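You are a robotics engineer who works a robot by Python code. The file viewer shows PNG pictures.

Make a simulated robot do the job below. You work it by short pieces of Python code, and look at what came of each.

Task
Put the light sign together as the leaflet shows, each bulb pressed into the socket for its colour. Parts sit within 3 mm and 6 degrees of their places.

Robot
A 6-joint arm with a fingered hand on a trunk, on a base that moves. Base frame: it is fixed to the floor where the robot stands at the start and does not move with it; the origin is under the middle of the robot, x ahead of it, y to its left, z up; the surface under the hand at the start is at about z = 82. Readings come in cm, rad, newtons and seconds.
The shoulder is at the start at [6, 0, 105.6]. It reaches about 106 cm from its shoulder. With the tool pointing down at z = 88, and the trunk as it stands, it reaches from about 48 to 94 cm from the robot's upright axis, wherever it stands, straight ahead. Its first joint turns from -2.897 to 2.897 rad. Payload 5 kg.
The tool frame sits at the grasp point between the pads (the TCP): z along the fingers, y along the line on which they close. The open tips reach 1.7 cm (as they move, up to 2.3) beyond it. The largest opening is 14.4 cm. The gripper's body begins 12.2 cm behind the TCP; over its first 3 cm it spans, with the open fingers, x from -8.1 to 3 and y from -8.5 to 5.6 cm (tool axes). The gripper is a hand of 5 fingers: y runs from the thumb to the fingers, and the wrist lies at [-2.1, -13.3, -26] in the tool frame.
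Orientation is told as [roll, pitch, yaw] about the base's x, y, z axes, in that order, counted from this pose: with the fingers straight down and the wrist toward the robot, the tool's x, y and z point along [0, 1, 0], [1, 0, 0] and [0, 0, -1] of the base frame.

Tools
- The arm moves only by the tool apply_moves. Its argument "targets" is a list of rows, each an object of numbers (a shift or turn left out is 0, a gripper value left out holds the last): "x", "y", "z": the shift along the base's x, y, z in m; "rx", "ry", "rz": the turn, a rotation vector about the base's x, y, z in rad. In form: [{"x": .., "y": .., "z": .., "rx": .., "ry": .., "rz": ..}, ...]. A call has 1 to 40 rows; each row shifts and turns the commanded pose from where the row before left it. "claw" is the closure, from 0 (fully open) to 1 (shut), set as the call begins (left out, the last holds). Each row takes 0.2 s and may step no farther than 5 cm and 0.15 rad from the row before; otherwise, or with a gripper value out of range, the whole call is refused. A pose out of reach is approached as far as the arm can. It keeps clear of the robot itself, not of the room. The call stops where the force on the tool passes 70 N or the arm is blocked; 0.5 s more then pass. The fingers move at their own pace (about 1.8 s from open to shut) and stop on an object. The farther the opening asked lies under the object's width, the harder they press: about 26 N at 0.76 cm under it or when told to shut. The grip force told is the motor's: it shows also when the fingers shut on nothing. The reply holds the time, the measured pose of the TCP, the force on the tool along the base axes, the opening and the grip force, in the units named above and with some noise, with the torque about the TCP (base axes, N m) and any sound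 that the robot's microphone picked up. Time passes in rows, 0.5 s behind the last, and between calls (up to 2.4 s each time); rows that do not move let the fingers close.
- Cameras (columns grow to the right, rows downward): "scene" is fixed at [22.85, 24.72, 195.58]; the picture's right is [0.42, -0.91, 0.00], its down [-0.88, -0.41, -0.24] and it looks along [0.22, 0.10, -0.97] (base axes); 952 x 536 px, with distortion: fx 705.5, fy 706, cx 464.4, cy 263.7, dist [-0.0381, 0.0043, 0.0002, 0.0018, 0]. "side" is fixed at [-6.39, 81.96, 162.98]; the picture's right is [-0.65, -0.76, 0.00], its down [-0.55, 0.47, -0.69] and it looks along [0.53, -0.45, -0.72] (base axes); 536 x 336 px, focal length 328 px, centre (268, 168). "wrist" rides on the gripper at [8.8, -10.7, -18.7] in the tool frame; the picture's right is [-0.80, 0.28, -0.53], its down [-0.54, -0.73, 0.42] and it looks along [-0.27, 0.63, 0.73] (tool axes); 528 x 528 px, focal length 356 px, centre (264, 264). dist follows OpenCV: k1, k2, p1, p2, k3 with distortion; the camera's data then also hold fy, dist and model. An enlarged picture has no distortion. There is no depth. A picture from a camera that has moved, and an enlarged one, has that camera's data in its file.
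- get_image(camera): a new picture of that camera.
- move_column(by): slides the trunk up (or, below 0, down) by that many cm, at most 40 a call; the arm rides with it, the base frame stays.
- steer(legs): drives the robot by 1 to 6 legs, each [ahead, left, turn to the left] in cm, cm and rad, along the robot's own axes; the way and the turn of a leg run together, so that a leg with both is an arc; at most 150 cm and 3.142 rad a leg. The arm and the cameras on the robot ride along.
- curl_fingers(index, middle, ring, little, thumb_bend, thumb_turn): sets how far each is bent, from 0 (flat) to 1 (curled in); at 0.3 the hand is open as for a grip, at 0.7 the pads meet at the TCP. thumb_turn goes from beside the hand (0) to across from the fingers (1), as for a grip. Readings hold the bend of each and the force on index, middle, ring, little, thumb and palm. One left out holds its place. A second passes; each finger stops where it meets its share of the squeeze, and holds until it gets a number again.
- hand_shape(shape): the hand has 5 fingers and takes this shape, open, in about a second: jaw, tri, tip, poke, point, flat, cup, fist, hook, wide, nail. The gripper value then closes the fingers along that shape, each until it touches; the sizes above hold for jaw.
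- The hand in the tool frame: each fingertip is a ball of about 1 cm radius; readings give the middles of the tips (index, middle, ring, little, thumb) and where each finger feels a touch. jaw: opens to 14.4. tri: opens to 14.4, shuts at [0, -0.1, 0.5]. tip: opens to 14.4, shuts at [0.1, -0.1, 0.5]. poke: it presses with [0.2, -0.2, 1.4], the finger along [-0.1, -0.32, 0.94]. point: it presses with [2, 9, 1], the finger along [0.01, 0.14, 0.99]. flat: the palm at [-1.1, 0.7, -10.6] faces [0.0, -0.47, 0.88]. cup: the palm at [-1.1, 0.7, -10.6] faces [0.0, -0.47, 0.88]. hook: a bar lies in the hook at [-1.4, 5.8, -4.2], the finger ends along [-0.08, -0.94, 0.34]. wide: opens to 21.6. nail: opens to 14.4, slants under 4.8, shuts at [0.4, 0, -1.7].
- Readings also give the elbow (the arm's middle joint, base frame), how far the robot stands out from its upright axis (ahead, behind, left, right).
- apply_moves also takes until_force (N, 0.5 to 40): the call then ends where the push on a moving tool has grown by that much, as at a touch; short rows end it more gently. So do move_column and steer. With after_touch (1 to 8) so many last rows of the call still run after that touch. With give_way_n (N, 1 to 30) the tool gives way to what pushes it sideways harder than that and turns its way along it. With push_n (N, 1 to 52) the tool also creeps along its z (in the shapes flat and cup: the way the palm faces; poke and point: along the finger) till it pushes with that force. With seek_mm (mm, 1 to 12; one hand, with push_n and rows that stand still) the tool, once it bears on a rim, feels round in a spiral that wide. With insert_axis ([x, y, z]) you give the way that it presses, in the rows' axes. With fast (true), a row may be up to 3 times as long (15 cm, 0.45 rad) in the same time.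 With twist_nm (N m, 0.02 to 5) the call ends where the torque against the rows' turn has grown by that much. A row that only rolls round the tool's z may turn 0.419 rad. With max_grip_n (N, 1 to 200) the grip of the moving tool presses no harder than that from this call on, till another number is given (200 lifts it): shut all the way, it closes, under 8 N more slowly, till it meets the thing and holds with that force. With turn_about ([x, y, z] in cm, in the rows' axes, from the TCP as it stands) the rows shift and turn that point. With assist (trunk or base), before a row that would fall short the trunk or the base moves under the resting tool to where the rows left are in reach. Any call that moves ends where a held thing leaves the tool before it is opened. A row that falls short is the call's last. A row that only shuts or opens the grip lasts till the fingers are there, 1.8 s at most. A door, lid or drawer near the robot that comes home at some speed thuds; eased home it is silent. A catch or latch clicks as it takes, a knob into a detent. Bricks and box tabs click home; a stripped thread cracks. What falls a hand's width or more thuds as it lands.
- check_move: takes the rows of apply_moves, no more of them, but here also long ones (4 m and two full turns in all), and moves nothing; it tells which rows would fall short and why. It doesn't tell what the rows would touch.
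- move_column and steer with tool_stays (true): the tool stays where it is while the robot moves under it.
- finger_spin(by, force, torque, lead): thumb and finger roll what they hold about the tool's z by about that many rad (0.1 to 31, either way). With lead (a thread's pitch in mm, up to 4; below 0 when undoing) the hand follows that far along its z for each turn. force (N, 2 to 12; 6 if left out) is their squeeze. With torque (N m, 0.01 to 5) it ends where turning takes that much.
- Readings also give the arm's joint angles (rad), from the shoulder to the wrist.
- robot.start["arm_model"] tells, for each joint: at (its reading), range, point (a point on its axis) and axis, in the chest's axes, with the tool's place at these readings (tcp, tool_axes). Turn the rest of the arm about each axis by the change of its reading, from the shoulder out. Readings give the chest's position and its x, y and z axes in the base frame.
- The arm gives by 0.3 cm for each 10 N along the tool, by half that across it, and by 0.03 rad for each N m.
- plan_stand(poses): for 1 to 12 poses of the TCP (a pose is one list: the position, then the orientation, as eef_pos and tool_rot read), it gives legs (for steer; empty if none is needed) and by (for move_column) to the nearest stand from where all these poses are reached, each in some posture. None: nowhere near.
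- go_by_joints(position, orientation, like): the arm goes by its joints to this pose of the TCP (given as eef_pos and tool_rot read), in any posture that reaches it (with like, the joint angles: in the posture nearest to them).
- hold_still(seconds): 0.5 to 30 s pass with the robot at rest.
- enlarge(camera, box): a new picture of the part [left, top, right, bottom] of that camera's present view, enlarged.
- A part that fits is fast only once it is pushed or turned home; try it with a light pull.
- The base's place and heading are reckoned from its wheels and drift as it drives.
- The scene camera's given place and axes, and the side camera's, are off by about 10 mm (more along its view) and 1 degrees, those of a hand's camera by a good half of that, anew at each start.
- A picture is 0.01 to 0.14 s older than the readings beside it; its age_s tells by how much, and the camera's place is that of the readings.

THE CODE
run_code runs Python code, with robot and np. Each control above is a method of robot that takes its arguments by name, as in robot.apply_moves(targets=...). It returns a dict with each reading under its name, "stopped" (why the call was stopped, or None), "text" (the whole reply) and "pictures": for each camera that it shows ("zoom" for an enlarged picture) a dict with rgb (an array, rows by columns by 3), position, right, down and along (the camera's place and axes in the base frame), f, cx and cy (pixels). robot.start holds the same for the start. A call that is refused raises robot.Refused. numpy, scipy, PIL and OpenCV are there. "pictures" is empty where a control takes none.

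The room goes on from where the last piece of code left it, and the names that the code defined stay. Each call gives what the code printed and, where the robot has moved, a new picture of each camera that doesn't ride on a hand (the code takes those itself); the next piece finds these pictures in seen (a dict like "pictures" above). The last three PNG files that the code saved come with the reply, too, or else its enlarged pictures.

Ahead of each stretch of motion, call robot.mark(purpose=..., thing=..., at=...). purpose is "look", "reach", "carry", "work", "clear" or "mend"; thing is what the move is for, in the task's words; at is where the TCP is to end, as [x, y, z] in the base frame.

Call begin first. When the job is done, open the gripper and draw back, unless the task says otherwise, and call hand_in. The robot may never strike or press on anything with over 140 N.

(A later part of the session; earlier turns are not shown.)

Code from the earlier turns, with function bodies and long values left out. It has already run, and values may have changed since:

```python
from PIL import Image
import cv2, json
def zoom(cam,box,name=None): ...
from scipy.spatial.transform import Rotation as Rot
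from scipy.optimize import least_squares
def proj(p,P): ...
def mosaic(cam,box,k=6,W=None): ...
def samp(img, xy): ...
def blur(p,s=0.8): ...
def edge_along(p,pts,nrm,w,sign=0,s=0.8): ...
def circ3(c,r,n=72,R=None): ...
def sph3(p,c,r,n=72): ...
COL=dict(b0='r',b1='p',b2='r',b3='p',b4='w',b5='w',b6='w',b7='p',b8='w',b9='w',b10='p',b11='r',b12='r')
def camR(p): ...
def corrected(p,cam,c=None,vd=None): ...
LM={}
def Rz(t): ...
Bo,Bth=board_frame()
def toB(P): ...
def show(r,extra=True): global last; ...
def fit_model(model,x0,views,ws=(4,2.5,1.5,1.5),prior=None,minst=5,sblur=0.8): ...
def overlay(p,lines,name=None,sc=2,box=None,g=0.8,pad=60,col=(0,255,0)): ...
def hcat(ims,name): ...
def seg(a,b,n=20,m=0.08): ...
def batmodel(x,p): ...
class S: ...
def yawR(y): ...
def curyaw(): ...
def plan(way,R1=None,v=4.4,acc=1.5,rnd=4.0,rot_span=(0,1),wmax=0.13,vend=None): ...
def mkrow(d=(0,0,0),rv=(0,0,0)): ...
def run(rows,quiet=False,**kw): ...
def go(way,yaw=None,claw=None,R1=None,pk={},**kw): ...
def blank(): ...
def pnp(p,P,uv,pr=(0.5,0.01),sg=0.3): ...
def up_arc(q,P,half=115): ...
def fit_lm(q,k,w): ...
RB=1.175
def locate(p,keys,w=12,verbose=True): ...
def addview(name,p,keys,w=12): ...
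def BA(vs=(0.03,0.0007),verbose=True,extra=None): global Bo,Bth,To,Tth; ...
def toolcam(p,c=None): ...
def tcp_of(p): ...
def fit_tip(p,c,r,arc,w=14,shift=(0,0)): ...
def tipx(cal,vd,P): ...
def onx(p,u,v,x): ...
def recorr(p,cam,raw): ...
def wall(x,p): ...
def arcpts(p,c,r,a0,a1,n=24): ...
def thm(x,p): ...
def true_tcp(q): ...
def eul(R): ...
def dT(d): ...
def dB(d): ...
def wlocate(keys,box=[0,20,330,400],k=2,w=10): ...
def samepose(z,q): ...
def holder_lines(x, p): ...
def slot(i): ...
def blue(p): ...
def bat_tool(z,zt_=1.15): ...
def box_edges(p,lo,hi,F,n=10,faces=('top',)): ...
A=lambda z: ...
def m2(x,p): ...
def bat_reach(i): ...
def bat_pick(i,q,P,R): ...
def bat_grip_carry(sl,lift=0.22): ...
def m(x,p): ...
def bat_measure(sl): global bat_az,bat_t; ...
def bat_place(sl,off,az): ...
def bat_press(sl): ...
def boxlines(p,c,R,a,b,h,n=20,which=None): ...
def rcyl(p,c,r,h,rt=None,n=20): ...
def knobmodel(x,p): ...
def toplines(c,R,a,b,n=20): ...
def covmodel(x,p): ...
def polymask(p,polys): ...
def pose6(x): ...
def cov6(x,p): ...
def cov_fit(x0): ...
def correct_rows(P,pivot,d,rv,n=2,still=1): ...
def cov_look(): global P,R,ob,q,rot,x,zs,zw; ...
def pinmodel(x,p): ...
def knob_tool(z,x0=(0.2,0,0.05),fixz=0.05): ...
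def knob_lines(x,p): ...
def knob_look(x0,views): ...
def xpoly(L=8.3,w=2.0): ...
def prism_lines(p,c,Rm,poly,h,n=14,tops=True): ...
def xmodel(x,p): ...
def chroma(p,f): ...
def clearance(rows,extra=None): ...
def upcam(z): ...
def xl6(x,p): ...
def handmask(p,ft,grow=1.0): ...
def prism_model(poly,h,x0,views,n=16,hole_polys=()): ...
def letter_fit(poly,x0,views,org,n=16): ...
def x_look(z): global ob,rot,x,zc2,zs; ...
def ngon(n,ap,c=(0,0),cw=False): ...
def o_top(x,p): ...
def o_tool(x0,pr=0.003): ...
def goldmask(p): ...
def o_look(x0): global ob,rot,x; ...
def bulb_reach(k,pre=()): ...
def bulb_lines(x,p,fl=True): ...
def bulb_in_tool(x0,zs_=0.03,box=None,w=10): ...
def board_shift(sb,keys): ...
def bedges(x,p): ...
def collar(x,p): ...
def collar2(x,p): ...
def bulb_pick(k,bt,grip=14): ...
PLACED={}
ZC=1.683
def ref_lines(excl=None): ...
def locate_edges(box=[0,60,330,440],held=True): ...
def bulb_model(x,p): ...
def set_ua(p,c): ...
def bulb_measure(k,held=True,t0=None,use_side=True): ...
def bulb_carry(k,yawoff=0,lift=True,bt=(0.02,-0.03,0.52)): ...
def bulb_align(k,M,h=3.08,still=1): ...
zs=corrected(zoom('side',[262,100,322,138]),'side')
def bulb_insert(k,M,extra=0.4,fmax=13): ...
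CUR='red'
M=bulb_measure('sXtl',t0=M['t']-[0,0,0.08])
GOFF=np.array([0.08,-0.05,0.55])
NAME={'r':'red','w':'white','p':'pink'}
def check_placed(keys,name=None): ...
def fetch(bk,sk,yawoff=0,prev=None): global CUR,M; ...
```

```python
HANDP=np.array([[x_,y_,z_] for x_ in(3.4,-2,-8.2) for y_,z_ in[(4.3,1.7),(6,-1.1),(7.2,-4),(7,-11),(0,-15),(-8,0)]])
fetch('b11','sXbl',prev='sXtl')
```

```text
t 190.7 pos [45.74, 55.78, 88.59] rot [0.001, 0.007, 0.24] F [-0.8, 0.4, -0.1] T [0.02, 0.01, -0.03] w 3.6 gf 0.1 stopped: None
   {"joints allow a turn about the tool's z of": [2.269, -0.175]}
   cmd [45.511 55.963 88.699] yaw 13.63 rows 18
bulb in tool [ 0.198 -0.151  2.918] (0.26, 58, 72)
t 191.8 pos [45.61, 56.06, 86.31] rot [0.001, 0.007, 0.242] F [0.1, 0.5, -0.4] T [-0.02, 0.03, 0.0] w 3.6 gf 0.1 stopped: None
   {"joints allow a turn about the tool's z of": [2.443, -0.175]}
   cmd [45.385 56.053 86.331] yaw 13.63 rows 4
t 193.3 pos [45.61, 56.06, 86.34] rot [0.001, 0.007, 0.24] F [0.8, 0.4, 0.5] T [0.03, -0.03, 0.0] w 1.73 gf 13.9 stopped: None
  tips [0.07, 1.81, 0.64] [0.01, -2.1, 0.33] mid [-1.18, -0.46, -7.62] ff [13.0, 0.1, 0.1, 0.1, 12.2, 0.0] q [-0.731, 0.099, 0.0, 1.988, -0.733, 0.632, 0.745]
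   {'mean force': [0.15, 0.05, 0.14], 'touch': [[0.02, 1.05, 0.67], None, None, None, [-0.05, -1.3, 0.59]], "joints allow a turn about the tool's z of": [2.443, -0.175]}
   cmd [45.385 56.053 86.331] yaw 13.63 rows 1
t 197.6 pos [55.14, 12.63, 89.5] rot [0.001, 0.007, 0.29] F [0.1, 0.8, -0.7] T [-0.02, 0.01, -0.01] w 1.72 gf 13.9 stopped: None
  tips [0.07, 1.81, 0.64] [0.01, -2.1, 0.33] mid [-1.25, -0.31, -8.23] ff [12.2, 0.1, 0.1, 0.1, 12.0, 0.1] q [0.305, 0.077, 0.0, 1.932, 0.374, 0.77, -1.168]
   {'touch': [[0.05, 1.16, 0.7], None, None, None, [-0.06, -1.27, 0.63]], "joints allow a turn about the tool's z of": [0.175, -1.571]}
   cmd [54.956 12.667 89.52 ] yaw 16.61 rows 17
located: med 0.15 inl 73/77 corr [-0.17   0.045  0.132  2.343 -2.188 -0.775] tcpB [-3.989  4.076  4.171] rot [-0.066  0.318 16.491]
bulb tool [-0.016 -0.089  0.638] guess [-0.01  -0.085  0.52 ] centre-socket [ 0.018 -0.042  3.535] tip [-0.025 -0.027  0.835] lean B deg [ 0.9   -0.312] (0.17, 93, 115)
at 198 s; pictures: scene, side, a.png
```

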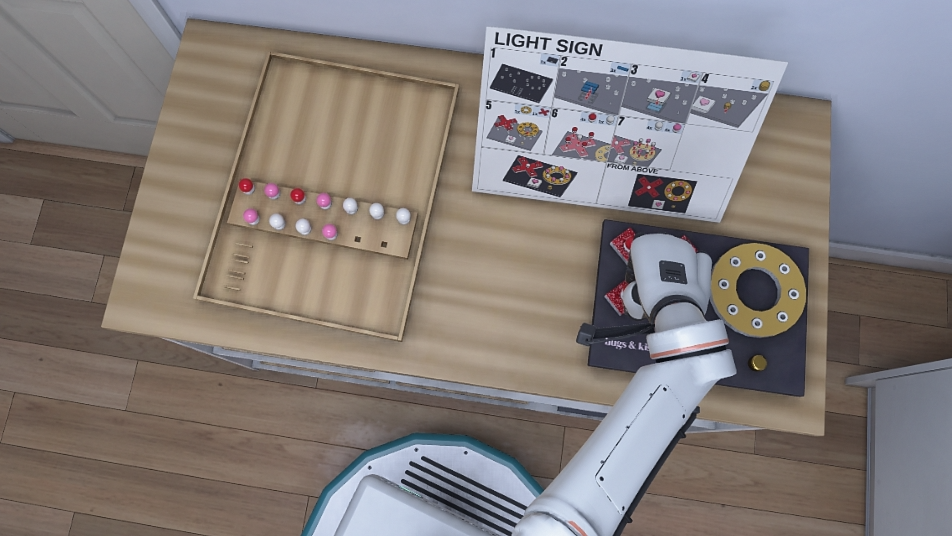

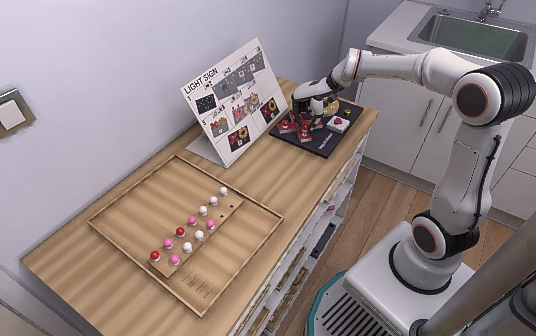

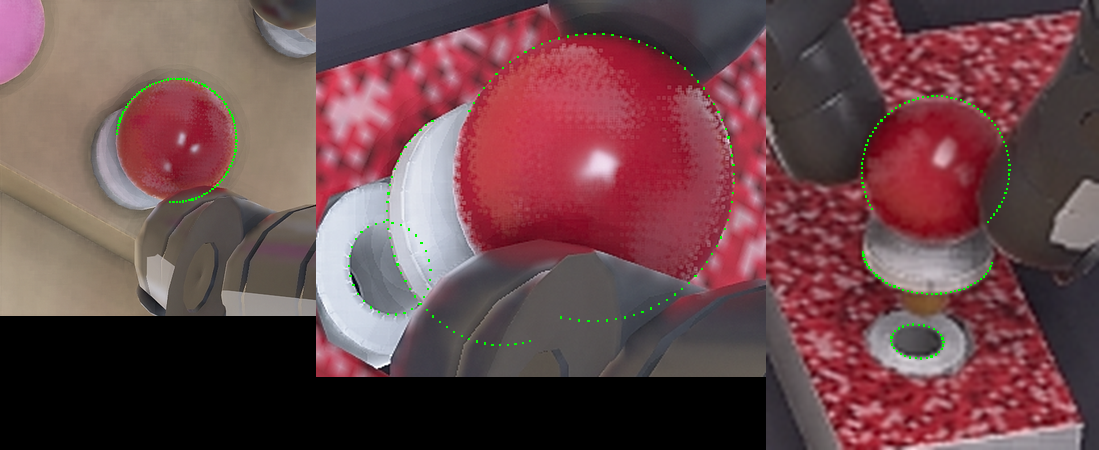

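```python
def seat(k,extra=0.42):
    global M
    tip=M['c']-M['Rk'][:,2]*2.7; off=np.linalg.norm((tip-LM[k])[:2]); lean=np.degrees(np.arccos(M['Rk'][2,2]))
    assert M['e'][1]>=55 and off<0.8 and lean<12,(off,lean,M['e'])
    if off>0.22 or lean>2.5:
        run(bulb_align(k,M),quiet=True); M=bulb_measure(k,t0=M['t'])
        tip=M['c']-M['Rk'][:,2]*2.7; assert np.linalg.norm((tip-LM[k])[:2])<0.22
        r=bulb_insert(k,M,extra)
    else:
        robot.mark(purpose='work',thing=CUR+' bulb',at=list(M['P']-[0,0,(M['c']-LM[k])[2]-ZC]))
        rows=bulb_align(k,M,h=3.05,still=0); dz=3.05-ZC+extra; n=11
        r=run(rows+[mkrow([0,0,-dz/n])]*n,until_force=13)
    ok='snap' in str(r.get('heard',''))
    if r['stopped']: S.pos[2]=r['eef_pos'][2]-0.1
    if not ok:
        M=bulb_measure(k,t0=M['t']-[0,0,0.08]); hcat(M['ims'],'b.png'); raise RuntimeError('no snap')
    return r
seat('sXbl')
fetch('b6','sXc',prev='sXbl')
```

```text
t 200.6 pos [55.04, 12.72, 87.7] rot [-0.008, -0.009, 0.288] F [0.3, -0.5, 7.5] T [-0.07, 0.0, 0.02] w 1.84 gf 14.3 stopped: None
  tips [0.07, 1.81, 0.64] [0.06, -2.2, 0.43] mid [-1.25, -0.31, -8.23] ff [14.9, 0.1, 0.0, 0.1, 15.3, 0.1] q [0.309, 0.086, 0.0, 1.977, 0.452, 0.702, -1.222]
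   {'touch': [[0.04, 1.1, 0.64], None, None, None, [0.01, -1.25, 0.57]], "joints allow a turn about the tool's z of": [0.175, -1.571], 'heard': 'snap'}
   cmd [54.995 12.72  87.352] yaw 16.61 rows 13
t 206.6 pos [52.02, 50.51, 88.54] rot [0.003, 0.004, 0.238] F [-0.7, 0.8, 0.2] T [0.03, 0.02, 0.03] w 3.92 gf 0.0 stopped: None
   {"joints allow a turn about the tool's z of": [2.269, -0.175]}
   cmd [51.956 50.574 88.692] yaw 13.63 rows 17
bulb in tool [0.145 0.04  2.865] (0.07, 77, 78)
t 207.8 pos [52.02, 50.65, 86.28] rot [0.003, 0.004, 0.238] F [-0.7, -0.1, 0.4] T [0.02, -0.02, -0.04] w 3.92 gf 0.3 stopped: None
   {"joints allow a turn about the tool's z of": [2.269, 0.0]}
   cmd [52.028 50.658 86.377] yaw 13.63 rows 4
t 209.3 pos [52.03, 50.65, 86.28] rot [0.003, 0.004, 0.236] F [-0.2, 0.3, -0.7] T [-0.02, 0.01, 0.04] w 2.24 gf 13.5 stopped: None
  tips [0.09, 1.82, 0.58] [-0.04, -2.21, 0.45] mid [-1.24, -0.57, -7.05] ff [8.7, 0.0, 0.0, 0.1, 8.5, 0.0] q [-0.553, 0.152, 0.0, 1.927, -0.555, 0.555, 0.49]
   {'mean force': [-0.33, 0.03, 0.51], 'touch': [[0.13, 1.16, 0.58], None, None, None, [0.04, -1.3, 0.61]], "joints allow a turn about the tool's z of": [2.269, 0.0]}
   cmd [52.028 50.658 86.377] yaw 13.63 rows 1
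t 213.6 pos [60.02, 9.83, 89.51] rot [0.0, 0.008, 0.288] F [-0.6, 0.3, -0.6] T [-0.01, 0.02, 0.01] w 2.09 gf 14.3 stopped: None
  tips [0.05, 1.93, 0.54] [-0.05, -2.1, 0.36] mid [-1.2, -0.31, -8.4] ff [11.7, 0.0, 0.1, 0.1, 11.6, 0.0] q [0.33, 0.225, 0.0, 1.754, 0.353, 0.812, -1.183]
   {'touch': [[0.0, 1.14, 0.68], None, None, None, [0.09, -1.2, 0.6]], "joints allow a turn about the tool's z of": [0.349, -1.571]}
   cmd [60.058  9.909 89.522] yaw 16.61 rows 17
located: med 0.39 inl 168/194 corr [-0.275  0.17  -0.157 -7.713 -8.36   1.108] tcpB [-0.066 -0.069  3.954] rot [-0.698 -0.008 16.464]
bulb tool [ 0.087 -0.088  0.463] guess [-0.05  -0.025  0.52 ] centre-socket [-0.153  0.012  3.49 ] tip [-0.075 -0.062  0.792] lean B deg [-1.662  1.581] (0.22, 123, 130)
at 214 s; pictures: scene, side, a.png
```

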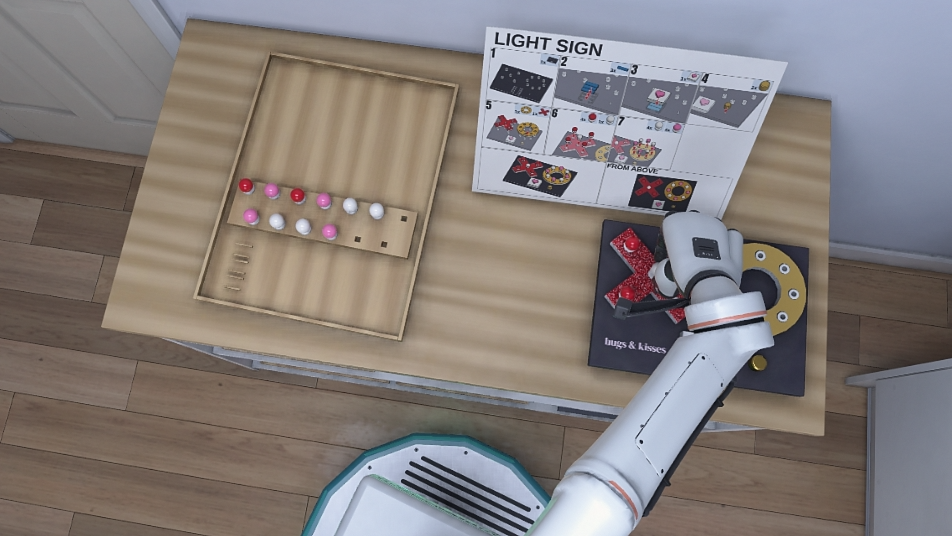

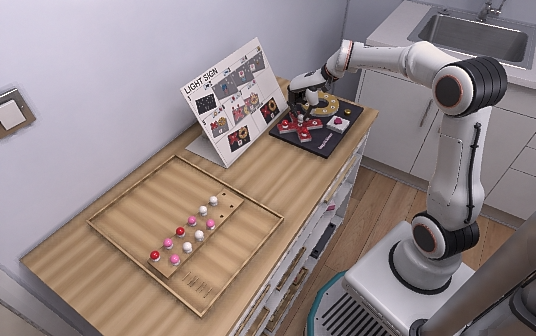

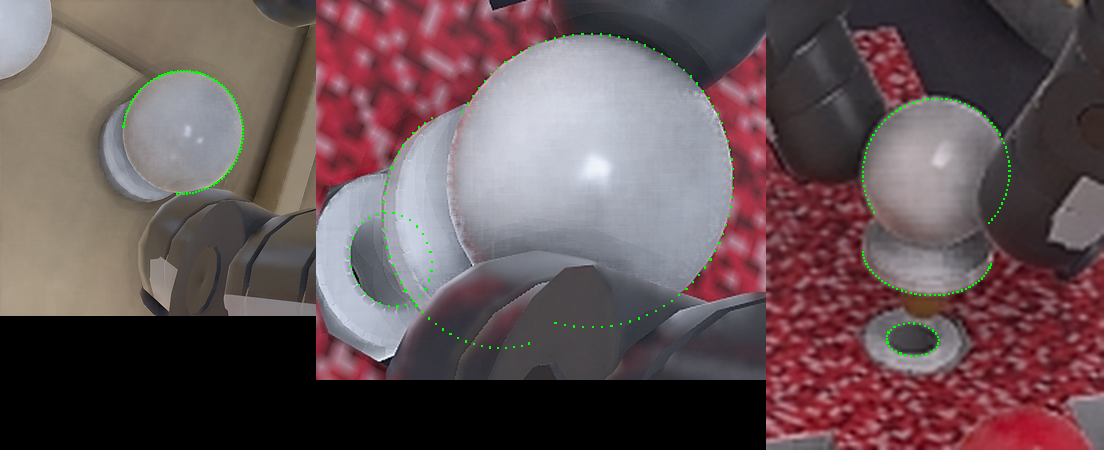

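```python
o=check_placed(['sXtl','sXbl'])
sv=dict(PLACED)
for zz in (1.6,1.683,1.8):
    for k in PLACED: PLACED[k]=LM[k]+[0,0,zz]
    print(zz); q,P,R,PTS=locate_edges()
overlay(q,[PTS],'b.png',sc=1,box=[0,0,660,760])
zw=samepose(zoom('wrist',[130,240,218,328]),q); zs=corrected(zoom('side',[262,100,322,138]),'side')
hcat([overlay(z,bulb_model([*(LM['sXtl']+[0,0,ZC]),0,0],set_ua(z,LM['sXtl']))+[circ3(LM['sXtl'],0.8)],sc=500,pad=25) for z in (zw,zs)],'c.png')
```

```text
placed sXtl [ 0.007 -0.029  1.72 ] lean [-0.425 -2.402] (0.23, 159, 186)
placed sXbl [-0.025 -0.028  1.708] lean [-0.448 -1.764] (0.32, 126, 154)
1.6
located: med 0.34 inl 161/193 corr [ -0.227   0.312  -0.193 -13.573  -6.578   0.535] tcpB [-0.048 -0.05   3.929] rot [-0.991  0.184 16.428]
1.683
located: med 0.39 inl 167/194 corr [-0.27   0.168 -0.152 -7.596 -8.149  1.101] tcpB [-0.065 -0.07   3.955] rot [-0.688  0.001 16.463]
1.8
located: med 0.31 inl 141/181 corr [-0.224  0.043 -0.102 -2.786 -6.236  1.597] tcpB [-0.061 -0.1    3.952] rot [-0.393  0.028 16.492]
at 214 s; pictures: b.png, c.png
```

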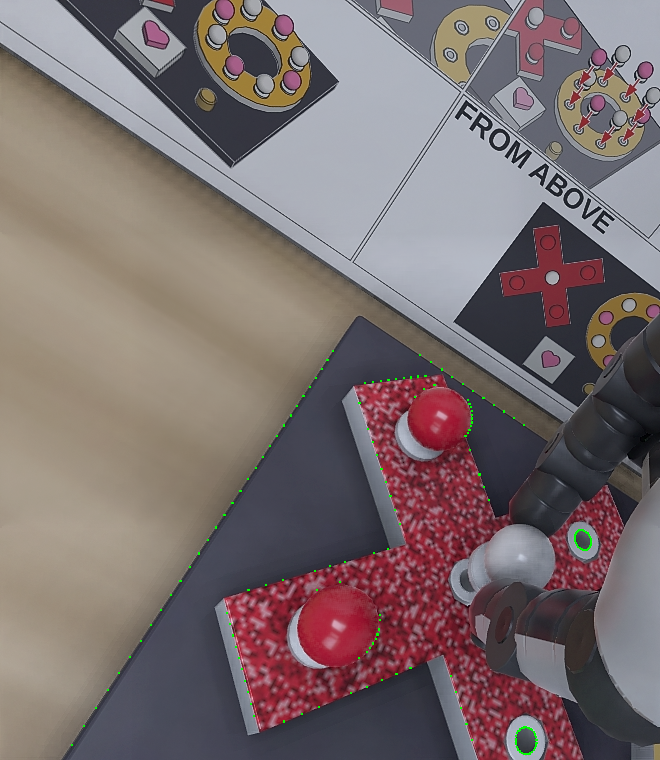

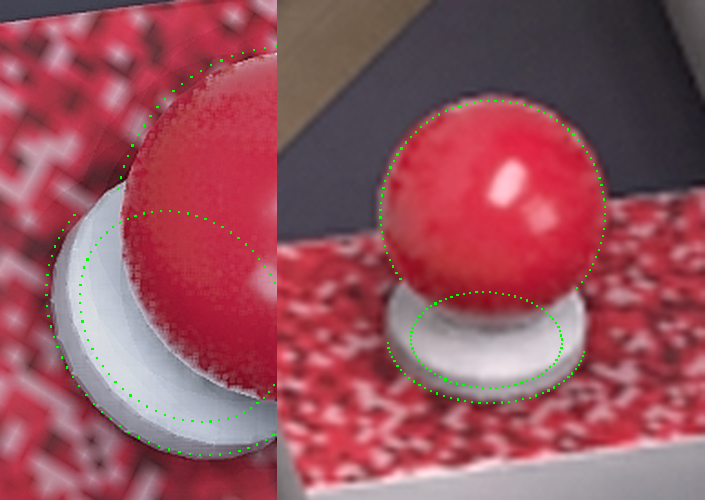

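```python
import inspect
ZS=1.71
def locate_edges(box=[0,60,330,440],held=True):
    p=mosaic('wrist',box,2); base=corrected(p,'wrist'); R_=camR(base); L=ref_lines()
    m_=handmask(p,last['fingertips']); 
    if held:
        qt=toolcam(p)
        for zz in (0.5,2.0): cv2.circle(m_,tuple(np.int32(proj(qt,[0,0,zz]))),int(1.45*p['f']/23),0,-1)
    mb=np.ones_like(m_)
    for k,c in PLACED.items():
        for cc,rr in((c,1.4),(c-[0,0,1.6],1.35)):
            cv2.circle(mb,tuple(np.int32(proj(base,cc))),int(rr*p['f']/((cc-base['position'])@base['along'])*1.1),0,-1)
    def cam(x):
        Rr=Rot.from_rotvec(x[3:]).as_matrix()@R_; q=dict(base); q.update(position=base['position']+x[:3],right=Rr[:,0],down=Rr[:,1],along=Rr[:,2]); return q
    blur(base); x=np.zeros(6); h,wd=p['rgb'].shape[:2]; mm=(m_*mb).astype(np.float32)
    for w in (8,4,2,1.5):
        q=cam(x); PTS=[];E=[];N=[]
        for l in L:
            l=l[(l-q['position'])@q['along']>3]
            if len(l)<3: continue
            uv=proj(q,l); ins=(uv[:,0]>5)&(uv[:,1]>5)&(uv[:,0]<wd-5)&(uv[:,1]<h-5)
            if not ins.any(): continue
            tg=np.gradient(uv,axis=0); n=np.stack([tg[:,1],-tg[:,0]],1); n/=np.linalg.norm(n,axis=1)[:,None]
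            off,st=edge_along(q,uv,n,w); ok=ins&(st>14)&(np.abs(off)<w)&(samp(mm,uv)>0.5)
            PTS.append(l[ok]);E.append((uv+off[:,None]*n)[ok]);N.append(n[ok])
        PTS,E,N=map(np.concatenate,(PTS,E,N))
        def f(x):
            r=((proj(cam(x),PTS)-E)*N).sum(1); return np.r_[np.sign(r)*0.6*np.sqrt(np.log1p((r/0.6)**2)),x[:3]/0.12*1.0,x[3:]/0.002*1.0]
        s=least_squares(f,x,x_scale=[0.1]*3+[0.002]*3); x=s.x
    q=cam(x); P,R=true_tcp(q); r=np.abs(((proj(q,PTS)-E)*N).sum(1))
    print('located: med %.2f inl %d/%d'%(np.median(r),(r<0.8).sum(),len(r)),'corr',x*[1,1,1,1e3,1e3,1e3],'tcpB',toB(P),'rot',np.degrees(eul(R)))
    return q,P,R,PTS
for k in PLACED: PLACED[k]=LM[k]+[0,0,ZS]
M=bulb_measure('sXc')
seat('sXc')
fetch('b2','sXtr',prev='sXc')
```

```text
located: med 0.30 inl 127/149 corr [-0.1   -0.019 -0.016  0.125 -1.349  1.015] tcpB [-0.038 -0.122  3.96 ] rot [-0.154  0.25  16.46 ]
bulb tool [ 0.059 -0.051  0.525] guess [-0.05  -0.025  0.52 ] centre-socket [-0.09  -0.064  3.435] tip [-0.058 -0.098  0.735] lean B deg [-0.682  0.715] (0.15, 129, 130)
t 216.6 pos [60.19, 9.94, 87.62] rot [0.012, 0.018, 0.288] F [-0.5, -0.1, 5.9] T [0.0, 0.04, 0.0] w 2.13 gf 14.0 stopped: None
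  tips [0.1, 1.8, 0.47] [-0.05, -2.1, 0.36] mid [-1.2, -0.31, -8.4] ff [13.0, 0.0, 0.0, 0.1, 14.3, 0.0] q [0.33, 0.255, 0.0, 1.756, 0.375, 0.796, -1.196]
   {'touch': [[-0.05, 1.16, 0.54], None, None, None, [0.08, -1.26, 0.68]], "joints allow a turn about the tool's z of": [0.349, -1.571], 'heard': 'snap'}
   cmd [60.098  9.875 87.239] yaw 16.62 rows 13
t 223.1 pos [47.63, 68.1, 88.79] rot [0.003, 0.011, 0.234] F [0.0, 0.6, 0.1] T [0.01, 0.0, 0.01] w 3.81 gf 0.2 stopped: None
   {"joints allow a turn about the tool's z of": [1.396, -2.269]}
   cmd [47.719 68.06  88.696] yaw 13.63 rows 22
bulb in tool [0.001 0.096 3.031] (0.32, 68, 73)
t 224.3 pos [47.84, 68.1, 86.39] rot [0.003, 0.011, 0.234] F [0.3, -0.2, 0.2] T [-0.01, 0.02, 0.02] w 3.81 gf 0.0 stopped: None
   {"joints allow a turn about the tool's z of": [1.571, -0.349]}
   cmd [47.879 68.018 86.215] yaw 13.63 rows 4
t 225.8 pos [47.81, 68.14, 86.35] rot [0.003, 0.011, 0.234] F [0.7, 0.0, 0.5] T [-0.02, -0.03, 0.0] w 2.06 gf 13.9 stopped: None
  tips [0.16, 1.74, 0.67] [0.02, -2.13, 0.41] mid [-1.22, -0.52, -7.5] ff [11.6, 0.1, 0.1, 0.0, 11.3, 0.1] q [-0.867, 0.37, 0.0, 1.632, -0.792, 0.798, 0.799]
   {'mean force': [-0.01, -0.12, 0.1], 'touch': [[0.11, 1.13, 0.57], None, None, None, [0.11, -1.23, 0.57]], "joints allow a turn about the tool's z of": [1.571, -0.349]}
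   cmd [47.879 68.018 86.215] yaw 13.63 rows 1
t 231.0 pos [65.19, 7.36, 89.53] rot [-0.001, 0.002, 0.288] F [0.1, -0.2, -0.7] T [0.01, 0.04, -0.02] w 2.06 gf 14.4 stopped: None
  tips [0.22, 1.92, 0.57] [0.13, -2.06, 0.42] mid [-1.2, -0.25, -8.22] ff [11.8, 0.0, 0.1, 0.0, 11.6, 0.0] q [0.344, 0.375, 0.0, 1.546, 0.316, 0.873, -1.176]
   {'touch': [[0.16, 1.25, 0.64], None, None, None, [0.18, -1.34, 0.61]], "joints allow a turn about the tool's z of": [2.443, -1.222]}
   cmd [65.163  7.151 89.52 ] yaw 16.61 rows 22
located: med 0.15 inl 82/86 corr [-0.075  0.052  0.013 -0.035  0.122  0.768] tcpB [ 4.124 -3.994  4.107] rot [-0.12   0.173 16.463]
bulb tool [ 0.19  -0.038  0.519] guess [ 0.125 -0.01   0.52 ] centre-socket [-0.019  0.297  3.589] tip [0.016 0.333 0.89 ] lean B deg [-0.742 -0.753] (0.18, 113, 125)
at 231 s; pictures: scene, side, a.png
```

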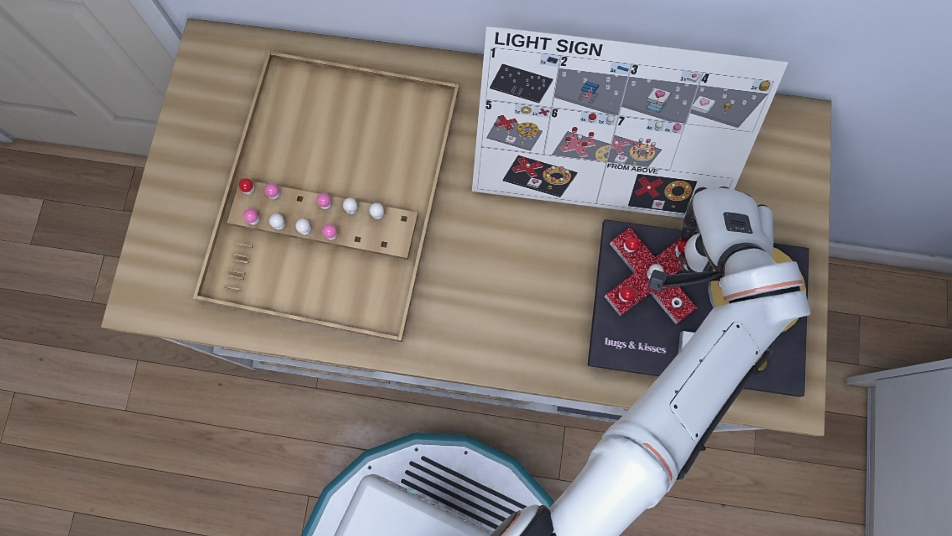

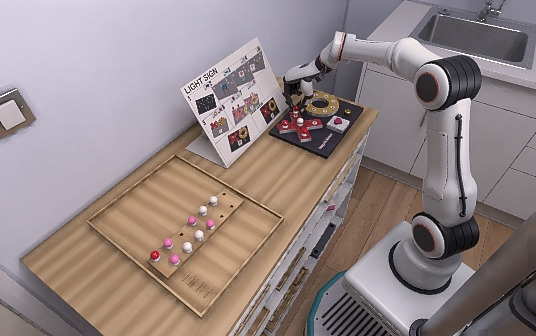

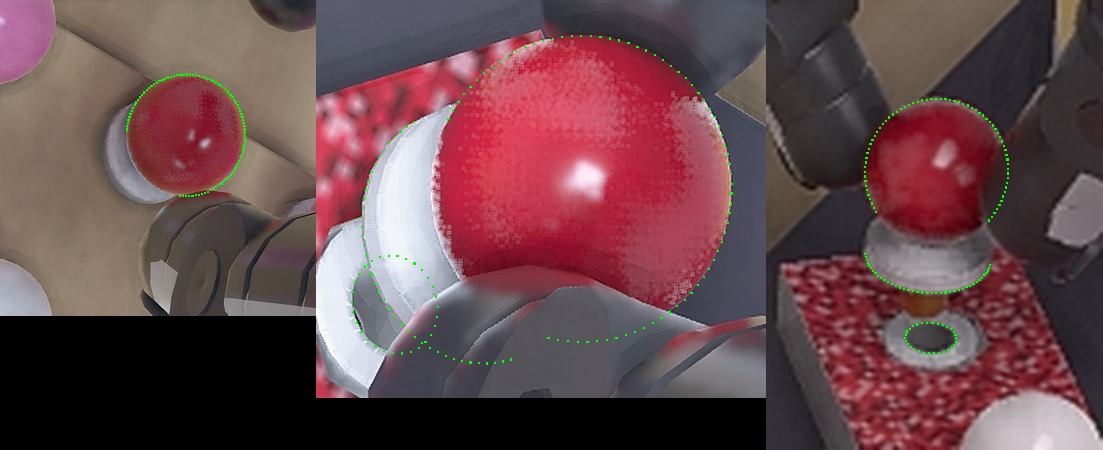

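```python
seat('sXtr')
fetch('b0','sXbr',prev='sXtr')
```

```text
t 231.7 pos [65.35, 7.04, 88.97] rot [-0.013, 0.016, 0.288] F [0.3, -0.4, 0.2] T [-0.01, 0.0, -0.03] w 2.06 gf 13.9 stopped: None
   {'touch': [[0.21, 1.26, 0.61], None, None, None, [0.15, -1.33, 0.59]], "joints allow a turn about the tool's z of": [2.443, -1.222]}
   cmd [65.224  7.    89.052] yaw 16.61 rows 3
located: med 0.14 inl 82/87 corr [-0.208  0.12   0.03   0.733  0.913  1.441] tcpB [ 4.17  -4.209  3.635] rot [-0.771  1.05  16.38 ]
bulb tool [ 0.224 -0.068  0.458] guess [ 0.19  -0.038  0.519] centre-socket [-0.009  0.111  3.177] tip [-0.     0.093  0.477] lean B deg [-0.196  0.395] (0.18, 115, 127)
t 234.6 pos [65.32, 7.13, 87.48] rot [-0.012, 0.014, 0.286] F [-0.7, 0.4, 8.9] T [0.05, 0.07, 0.0] w 1.93 gf 13.8 stopped: None
  tips [0.15, 1.8, 0.59] [0.13, -2.06, 0.42] mid [-1.2, -0.25, -8.22] ff [12.5, 0.0, 0.1, 0.0, 13.8, 0.1] q [0.342, 0.398, 0.0, 1.56, 0.323, 0.836, -1.178]
   {'touch': [[0.15, 1.19, 0.49], None, None, None, [0.22, -1.35, 0.59]], "joints allow a turn about the tool's z of": [0.349, -1.396], 'heard': 'snap'}
   cmd [65.252  6.986 87.173] yaw 16.61 rows 13
t 242.0 pos [45.72, 76.8, 88.67] rot [0.002, 0.006, 0.241] F [0.3, -0.3, 1.3] T [0.0, 0.01, -0.01] w 3.68 gf 0.1 stopped: None
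   {"joints allow a turn about the tool's z of": [1.047, -1.92]}
   cmd [45.591 76.815 88.698] yaw 13.63 rows 25
bulb in tool [ 0.155 -0.176  3.001] (0.23, 62, 68)
t 243.1 pos [45.65, 76.71, 86.25] rot [0.002, 0.006, 0.241] F [-0.8, 0.4, -0.9] T [-0.03, -0.02, -0.01] w 3.68 gf 0.0 stopped: None
   {"joints allow a turn about the tool's z of": [1.047, -2.094]}
   cmd [45.45  76.858 86.247] yaw 13.63 rows 4
t 244.6 pos [45.64, 76.7, 86.27] rot [0.002, 0.006, 0.241] F [-0.8, -0.2, 0.4] T [-0.03, -0.01, -0.03] w 1.8 gf 14.3 stopped: None
  tips [0.13, 1.75, 0.65] [-0.03, -2.16, 0.45] mid [-1.26, -0.56, -7.48] ff [11.7, 0.0, 0.0, 0.0, 11.4, 0.0] q [-0.984, 0.522, 0.0, 1.41, -0.845, 0.934, 0.834]
   {'mean force': [-0.02, -0.19, -0.02], 'touch': [[0.2, 0.98, 0.68], None, None, None, [0.27, -1.39, 0.59]], "joints allow a turn about the tool's z of": [1.047, -2.094]}
   cmd [45.45  76.858 86.247] yaw 13.63 rows 1
t 250.4 pos [57.2, 5.0, 89.4] rot [-0.002, 0.015, 0.292] F [0.1, -0.2, -0.9] T [-0.03, -0.02, 0.02] w 1.73 gf 13.8 stopped: None
  tips [0.13, 1.75, 0.65] [-0.03, -2.16, 0.45] mid [-1.27, -0.27, -8.27] ff [11.6, 0.1, 0.0, 0.1, 11.3, 0.1] q [0.44, 0.206, 0.0, 1.773, 0.38, 0.883, -1.328]
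   {'touch': [[0.28, 0.96, 0.56], None, None, None, [0.29, -1.38, 0.64]], "joints allow a turn about the tool's z of": [0.349, -1.396]}
   cmd [57.302  4.806 89.519] yaw 16.61 rows 24
located: med 0.21 inl 102/112 corr [-0.233  0.092  0.041 -0.045 -1.238  0.871] tcpB [-4.194 -3.991  4.087] rot [-0.132  0.611 16.597]
bulb tool [ 0.223 -0.124  0.655] guess [ 0.    -0.145  0.52 ] centre-socket [-0.225  0.332  3.436] tip [0.078 0.159 0.759] lean B deg [-6.426  3.671] (0.26, 98, 126)
at 250 s; pictures: scene, side, a.png
```

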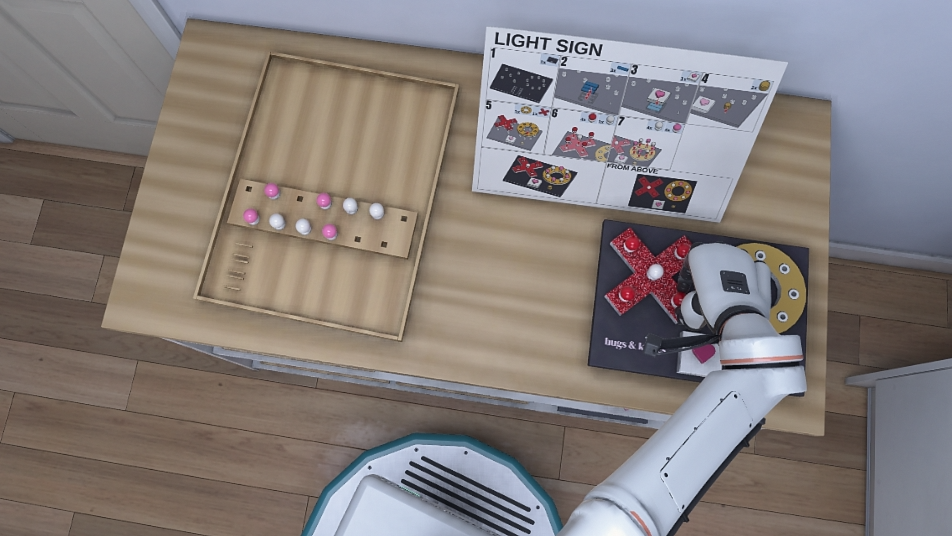

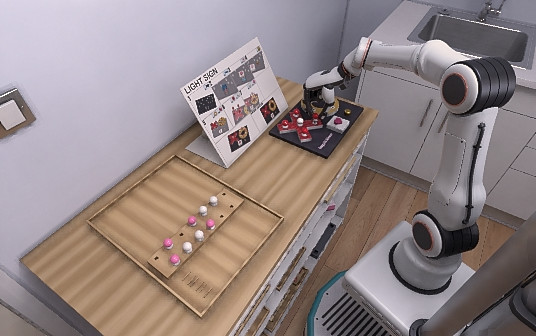

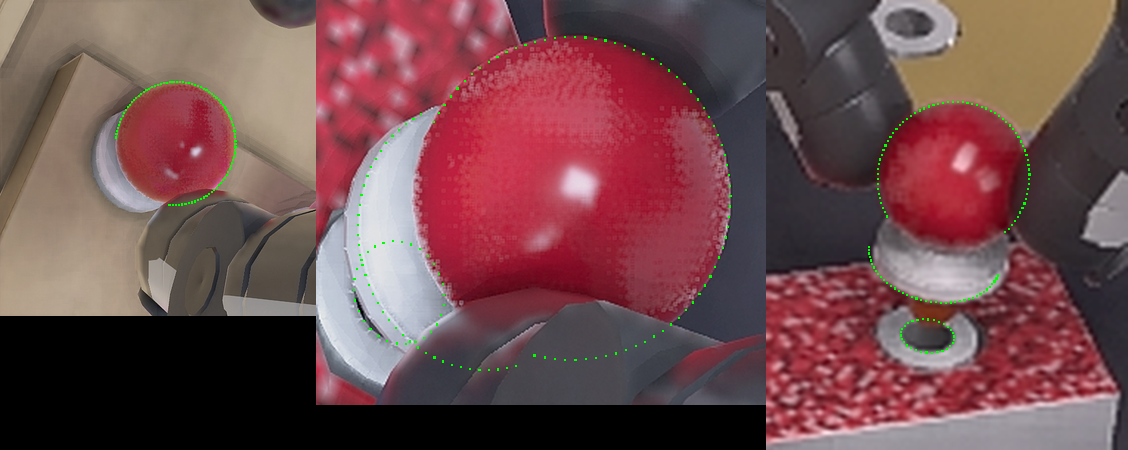

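```python
def bulb_model2(x,p):
    c=np.array(x[:3]); Rk=Rot.from_euler('xy',x[3:5]).as_matrix(); v=Rk.T@(p['position']-c); a0=np.arctan2(v[1],v[0])
    def col(z,h): a=a0+np.linspace(-h,h,40); return c+(np.stack([1.047*np.cos(a),1.047*np.sin(a),0*a-z],1))@Rk.T
    u=p['ua']; out=[arcpts(p,c,RB,u-128,u+128,70),col(ZC,1.45)]
    if p.get('wscale',1)>1: out.append(col(ZC-0.2,1.2))
    return out
def bulb_measure(k,held=True,t0=None,lean0=None):
    q,P,R,PTS=locate_edges(held=held)
    ft=np.array(last['fingertips']); t0=np.array([ft[[0,4],0].mean()+0.02,ft[[0,4],1].mean()+0.06,0.54]) if t0 is None else t0
    zw=samepose(zoom('wrist',[214,305,302,393]),q); zw['mask']=handmask(zw,ft,0.8); zw['wscale']=2
    c=P+R@t0; set_ua(zw,c)
    s0=corrected(robot.start['pictures']['side'],'side'); uv=proj(s0,c); zs=corrected(zoom('side',[uv[0]-45,uv[1]-28,uv[0]+45,uv[1]+28]),'side'); set_ua(zs,c)
    m_=np.ones(zs['rgb'].shape[:2],np.uint8)
    for tp,dv,rr in((ft[0],[0,1.6,-1.7],1.1),(ft[4],[0,-1.6,-2.8],1.25)):
        a=np.int32(proj(zs,P+R@tp)); b=np.int32(proj(zs,P+R@(tp+dv))); rp=int(rr*zs['f']/np.linalg.norm(c-zs['position'])); cv2.line(m_,tuple(a),tuple(b),0,2*rp)
    zs['mask']=m_; views=[zw,zs]
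    xs,e=fit_model(lambda x,p:bulb_model2(np.r_[P+R@x,0,0],p)[:1],t0,views,ws=(9,4,2,1.5),prior=[1,0.12,0.12],minst=8)
    def mod(x,p): return bulb_model2(np.r_[P+R@x[:3],x[3:5]],p)
    res=[]
    for l0 in [(0,0),(0.06,0),(-0.06,0),(0,0.06),(0,-0.06),(0.05,-0.09),(-0.05,-0.09),(0.05,0.09),(-0.05,0.09)]:
        x,e=fit_model(mod,[*xs,*l0],views,ws=(3,2,1.5),prior=[1,0.1,0.1,0.2,0.2],minst=6); res.append((e[1],x,e))
    res.sort(key=lambda t:-t[0]); _,x,e=res[0]
    c=P+R@x[:3]; Rk=Rot.from_euler('xy',x[3:5]).as_matrix(); tip=c-Rk[:,2]*2.7
    o=toB(tip)-toB(LM[k]); tl=Rz(-Bth)@Rk[:,2]
    print('bulb tool',x[:3],'centre-socket',toB(c)-toB(LM[k]),'tip',o,'lean B deg',np.degrees(tl[:2]),e,[r_[0] for r_ in res])
    ims=[overlay(z,mod(x,z)+[circ3(LM[k],0.427,30)],sc=420,pad=25,g=0.9) for z in (zw,zs)]
    return dict(P=P,R=R,c=c,Rk=Rk,t=x[:3],ims=ims,q=q,PTS=PTS,e=e)
M=bulb_measure('sXbr'); hcat(M['ims'],'a.png')
```

```text
located: med 0.22 inl 102/112 corr [-0.234  0.092  0.041 -0.046 -1.246  0.871] tcpB [-4.194 -3.991  4.087] rot [-0.133  0.61  16.597]
bulb tool [ 0.231 -0.127  0.636] centre-socket [-0.227  0.34   3.455] tip [-0.114  0.319  0.757] lean B deg [-2.405  0.46 ] (0.27, 135, 154) [135, 134, 132, 132, 132, 132, 131, 131, 107]
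at 250 s; pictures: a.png
```

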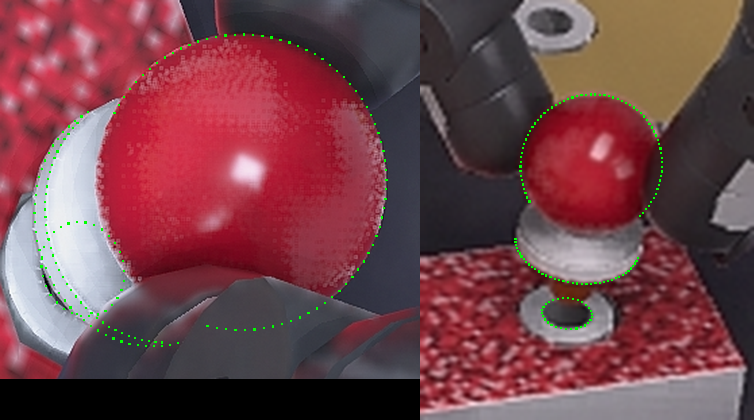

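```python
def seat(k,extra=0.42):
    global M
    tip=M['c']-M['Rk'][:,2]*2.7; off=np.linalg.norm((tip-LM[k])[:2]); lean=np.degrees(np.arccos(M['Rk'][2,2]))
    assert M['e'][1]>=80 and off<0.8 and lean<9,(off,lean,M['e'])
    if off>0.25 or lean>3:
        run(bulb_align(k,M),quiet=True); M=bulb_measure(k,t0=M['t'])
        tip=M['c']-M['Rk'][:,2]*2.7; assert np.linalg.norm((tip-LM[k])[:2])<0.25
        r=bulb_insert(k,M,extra)
    else:
        robot.mark(purpose='work',thing=CUR+' bulb',at=list(M['P']-[0,0,(M['c']-LM[k])[2]-ZC]))
        rows=bulb_align(k,M,h=3.05,still=0); dz=3.05-ZC+extra; n=11
        r=run(rows+[mkrow([0,0,-dz/n])]*n,until_force=13)
    ok='snap' in str(r.get('heard',''))
    if r['stopped']: S.pos[2]=r['eef_pos'][2]-0.1
    if not ok:
        M=bulb_measure(k,t0=M['t']-[0,0,0.08]); hcat(M['ims'],'b.png'); raise RuntimeError('no snap')
    return r
GOFF=np.array([0.02,-0.05,0.55])
_bc=bulb_carry
def fetch(bk,sk,yawoff=0,prev=None):
    global CUR,M
    if prev: PLACED[prev]=LM[prev]+[0,0,ZS]; robot.mark(purpose='clear',thing=CUR+' bulb',at=list(S.pos+[0,0,3]))
    CUR=NAME[COL[bk]]
    r=bulb_reach(bk,pre=[mkrow([0,0,0.0]),mkrow([0,0,0.0])] if prev else [])
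    bt,e,qm,L=bulb_in_tool(S.R.T@(LM[bk]-S.pos)); print('bulb in tool',bt,e)
    im=overlay(qm,L,sc=0.6,box=[0,0,528,528])
    if not(e[1]>=25 and np.abs(bt[:2]-GOFF[:2]).max()<0.6): im.save('a.png'); raise RuntimeError('bulb not found')
    bulb_pick(bk,bt)
    b1,e,_,_=bulb_in_tool(np.array([0.08,-0.07,0.55]),0.005); print('held at',b1,e)
    if e[1]<15 or np.abs(b1[:2]).max()>0.4: b1=np.array([0.08,-0.07,0.55])
    robot.mark(purpose='carry',thing=CUR+' bulb',at=list(LM[sk]+[0,0,2.2]))
    bulb_carry(sk,yawoff,bt=b1+[0.05,0,0])
    M=bulb_measure(sk)
    hcat([im]+M['ims'],'a.png')
seat('sXbr')
fetch('b10','sOh',prev='sXbr')
```

```text
t 251.2 pos [57.63, 4.66, 89.07] rot [0.013, 0.056, 0.293] F [-0.3, 0.3, -1.2] T [0.04, -0.02, 0.05] w 1.73 gf 14.2 stopped: None
   {'touch': [[0.23, 1.1, 0.51], None, None, None, [0.32, -1.32, 0.58]], "joints allow a turn about the tool's z of": [2.967, -1.396]}
   cmd [57.487  4.638 89.156] yaw 16.62 rows 3
located: med 0.15 inl 99/110 corr [-0.164  0.101 -0.007  0.22  -0.773  1.207] tcpB [-4.01  -4.411  3.756] rot [ 0.569  3.028 16.554]
bulb tool [ 0.231 -0.125  0.643] centre-socket [-0.069 -0.072  3.126] tip [-0.065 -0.065  0.426] lean B deg [-0.079 -0.164] (0.24, 129, 148) [129, 129, 129, 128, 128, 128, 127, 103, 101]
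t 254.1 pos [57.7, 4.6, 87.71] rot [0.008, 0.051, 0.292] F [-2.0, -0.7, 6.7] T [0.05, 0.11, 0.01] w 1.71 gf 13.6 stopped: None
  tips [0.13, 1.75, 0.65] [0.05, -2.21, 0.39] mid [-1.27, -0.27, -8.27] ff [11.9, 0.0, 0.0, 0.0, 14.8, 0.0] q [0.431, 0.26, 0.0, 1.738, 0.339, 0.89, -1.297]
   {'touch': [[0.28, 0.96, 0.53], None, None, None, [0.25, -1.45, 0.6]], "joints allow a turn about the tool's z of": [0.349, -1.396], 'heard': 'snap'}
   cmd [57.486  4.629 87.345] yaw 16.62 rows 13
t 261.0 pos [44.88, 60.44, 88.54] rot [0.001, 0.005, 0.237] F [-0.7, 0.2, 0.3] T [0.02, -0.02, 0.0] w 3.66 gf 0.1 stopped: None
   {"joints allow a turn about the tool's z of": [2.094, -0.349]}
   cmd [44.419 60.389 88.701] yaw 13.63 rows 21
bulb in tool [ 0.138 -0.391  2.796] (0.09, 70, 72)
t 262.3 pos [44.27, 60.41, 86.25] rot [0.001, 0.007, 0.235] F [-0.3, 0.3, -0.4] T [-0.01, 0.01, 0.02] w 3.66 gf 0.1 stopped: None
   {"joints allow a turn about the tool's z of": [2.094, -0.349]}
   cmd [44.06  60.423 86.455] yaw 13.63 rows 4
t 264.0 pos [44.27, 60.4, 86.25] rot [-0.001, 0.005, 0.235] F [0.1, 0.1, 0.6] T [-0.02, 0.01, -0.02] w 2.32 gf 14.1 stopped: None
  tips [0.16, 1.94, 0.53] [0.01, -1.98, 0.37] mid [-1.21, -0.49, -7.62] ff [11.1, 0.1, 0.0, 0.0, 11.2, 0.0] q [-0.819, 0.159, 0.0, 1.918, -0.801, 0.698, 0.841]
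   {'mean force': [-0.28, -0.04, 0.1], 'touch': [[0.01, 1.18, 0.59], None, None, None, [-0.04, -1.19, 0.63]], "joints allow a turn about the tool's z of": [2.094, -0.349]}
   cmd [44.06  60.423 86.455] yaw 13.63 rows 1
held at [0.01  0.038 0.549] (0.11, 40, 40)
t 269.4 pos [63.47, -1.2, 89.36] rot [-0.008, 0.007, 0.284] F [-0.1, -0.5, -0.6] T [0.02, -0.03, -0.01] w 2.35 gf 14.4 stopped: None
  tips [0.16, 1.94, 0.53] [0.01, -1.98, 0.37] mid [-1.19, -0.36, -8.31] ff [10.7, 0.0, 0.1, 0.1, 11.0, 0.1] q [0.489, 0.426, 0.0, 1.475, 0.33, 0.979, -1.347]
   {'touch': [[-0.01, 1.3, 0.64], None, None, None, [-0.07, -1.21, 0.52]], "joints allow a turn about the tool's z of": [2.618, -1.047]}
   cmd [63.262 -1.072 89.548] yaw 16.61 rows 22
located: med 0.15 inl 162/175 corr [-0.154  0.148  0.06   0.635  1.64   0.187] tcpB [ -0.077 -11.625   4.015] rot [-0.346  0.355 16.268]
bulb tool [-0.015  0.085  0.595] centre-socket [ 0.004 -0.245  3.422] tip [ 0.008 -0.282  0.722] lean B deg [-0.087  0.78 ] (0.22, 129, 138) [129, 129, 129, 127, 126, 125, 103, 102, 101]
at 269 s; pictures: scene, side, a.png
```

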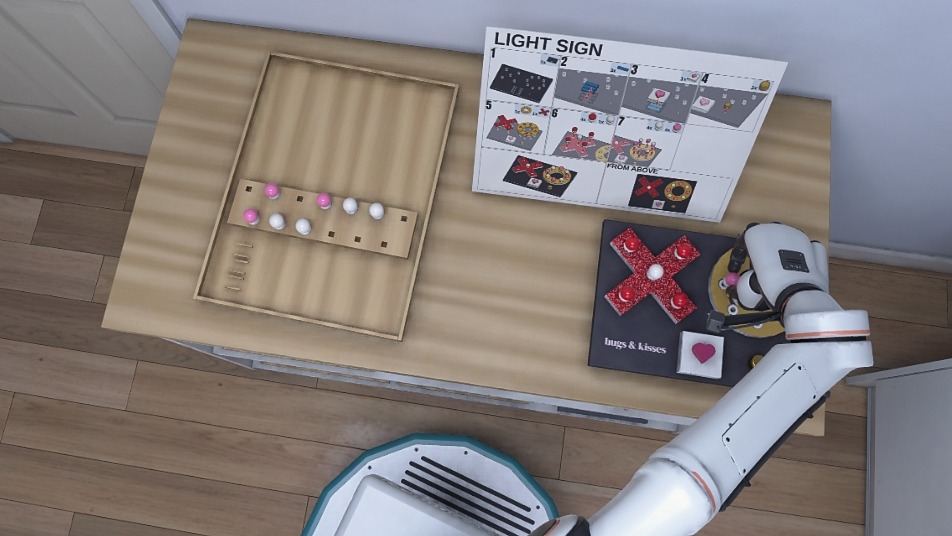

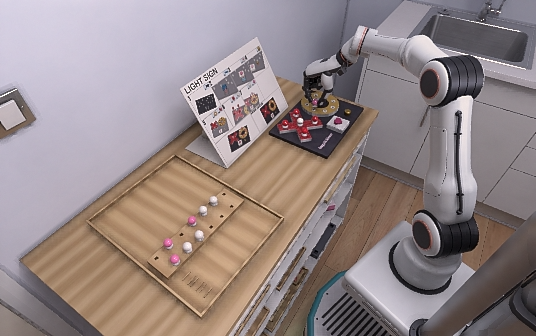

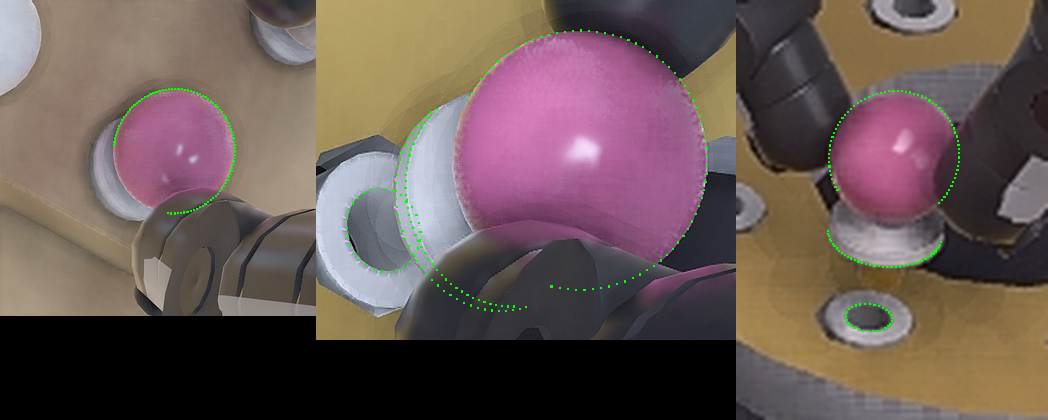

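```python
seat('sOh')
fetch('b3','sOd',prev='sOh')
```

```text
t 270.1 pos [63.28, -0.97, 89.06] rot [0.011, 0.01, 0.284] F [-0.2, -0.2, -0.8] T [-0.01, 0.0, -0.03] w 2.35 gf 14.1 stopped: None
   {'touch': [[0.03, 1.34, 0.58], None, None, None, [0.02, -1.22, 0.64]], "joints allow a turn about the tool's z of": [2.618, -1.222]}
   cmd [63.202 -1.016 89.125] yaw 16.61 rows 3
located: med 0.15 inl 167/181 corr [-0.078  0.101  0.083  0.303  1.092  1.376] tcpB [ -0.079 -11.354   3.68 ] rot [ 0.534  0.593 16.278]
bulb tool [0.005 0.057 0.555] centre-socket [-0.028  0.054  3.127] tip [0.004 0.05  0.427] lean B deg [-0.668  0.093] (0.18, 134, 147) [134, 134, 133, 133, 133, 133, 133, 122, 108]
t 273.0 pos [63.37, -0.92, 87.57] rot [0.009, 0.009, 0.284] F [-1.4, 0.0, 8.8] T [-0.04, 0.07, -0.03] w 2.42 gf 13.9 stopped: None
  tips [0.16, 1.94, 0.53] [0.01, -1.98, 0.37] mid [-1.19, -0.36, -8.31] ff [12.3, 0.0, 0.1, 0.1, 14.4, 0.1] q [0.489, 0.447, 0.0, 1.491, 0.358, 0.958, -1.363]
   {'touch': [[-0.01, 1.16, 0.52], None, None, None, [0.07, -1.18, 0.63]], "joints allow a turn about the tool's z of": [0.524, -1.222], 'heard': 'snap'}
   cmd [63.212 -1.031 87.268] yaw 16.61 rows 13
t 280.1 pos [48.91, 63.91, 88.48] rot [-0.002, 0.008, 0.237] F [-0.7, -1.4, 0.2] T [-0.02, 0.02, -0.01] w 3.47 gf 0.0 stopped: None
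   {"joints allow a turn about the tool's z of": [1.745, -0.349]}
   cmd [48.76  63.754 88.698] yaw 13.63 rows 23
bulb in tool [-0.062 -0.161  2.848] (0.1, 75, 76)
t 281.2 pos [48.87, 63.66, 86.32] rot [-0.004, 0.009, 0.237] F [0.9, 0.2, -0.3] T [0.0, 0.01, -0.02] w 3.47 gf 0.1 stopped: None
   {"joints allow a turn about the tool's z of": [1.745, -0.349]}
   cmd [48.671 63.648 86.4  ] yaw 13.63 rows 4
t 282.3 pos [48.86, 63.66, 86.36] rot [-0.004, 0.008, 0.235] F [-0.6, 0.4, 0.6] T [-0.04, 0.0, -0.03] w 1.79 gf 14.6 stopped: None
  tips [0.06, 1.89, 0.64] [0.02, -2.08, 0.4] mid [-1.24, -0.45, -7.1] ff [11.2, 0.0, 0.0, 0.0, 11.5, 0.0] q [-0.799, 0.302, 0.0, 1.724, -0.759, 0.737, 0.754]
   {'mean force': [-0.02, 0.17, 0.21], 'touch': [[0.2, 1.2, 0.81], None, None, None, [0.22, -1.2, 0.56]], "joints allow a turn about the tool's z of": [1.745, -0.349]}
   cmd [48.671 63.648 86.4  ] yaw 13.63 rows 1
held at [ 0.208 -0.121  0.553] (0.14, 41, 41)
t 288.5 pos [67.07, -11.88, 89.23] rot [0.0, 0.007, 0.283] F [0.6, 0.3, -0.1] T [0.01, 0.01, 0.0] w 1.68 gf 14.2 stopped: None
  tips [0.06, 1.75, 0.56] [0.0, -2.03, 0.4] mid [-1.14, -0.28, -8.34] ff [11.8, 0.1, 0.1, 0.1, 11.9, 0.1] q [0.607, 0.703, 0.0, 1.049, 0.239, 1.208, -1.435]
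   {'touch': [[0.14, 1.14, 0.77], None, None, None, [0.23, -1.18, 0.6]], "joints allow a turn about the tool's z of": [2.269, -0.524]}
   cmd [ 66.673 -11.949  89.555] yaw 16.61 rows 25
located: med 0.13 inl 414/420 corr [-0.234  0.104 -0.027  1.552  1.277  2.285] tcpB [  0.201 -22.945   3.885] rot [-0.148  0.367 16.11 ]
bulb tool [ 0.148 -0.006  0.744] centre-socket [ 0.193 -0.2    3.14 ] tip [ 0.168 -0.208  0.44 ] lean B deg [0.526 0.166] (0.14, 136, 146) [136, 135, 135, 135, 135, 135, 135, 135, 121]
at 289 s; pictures: scene, side, a.png
```

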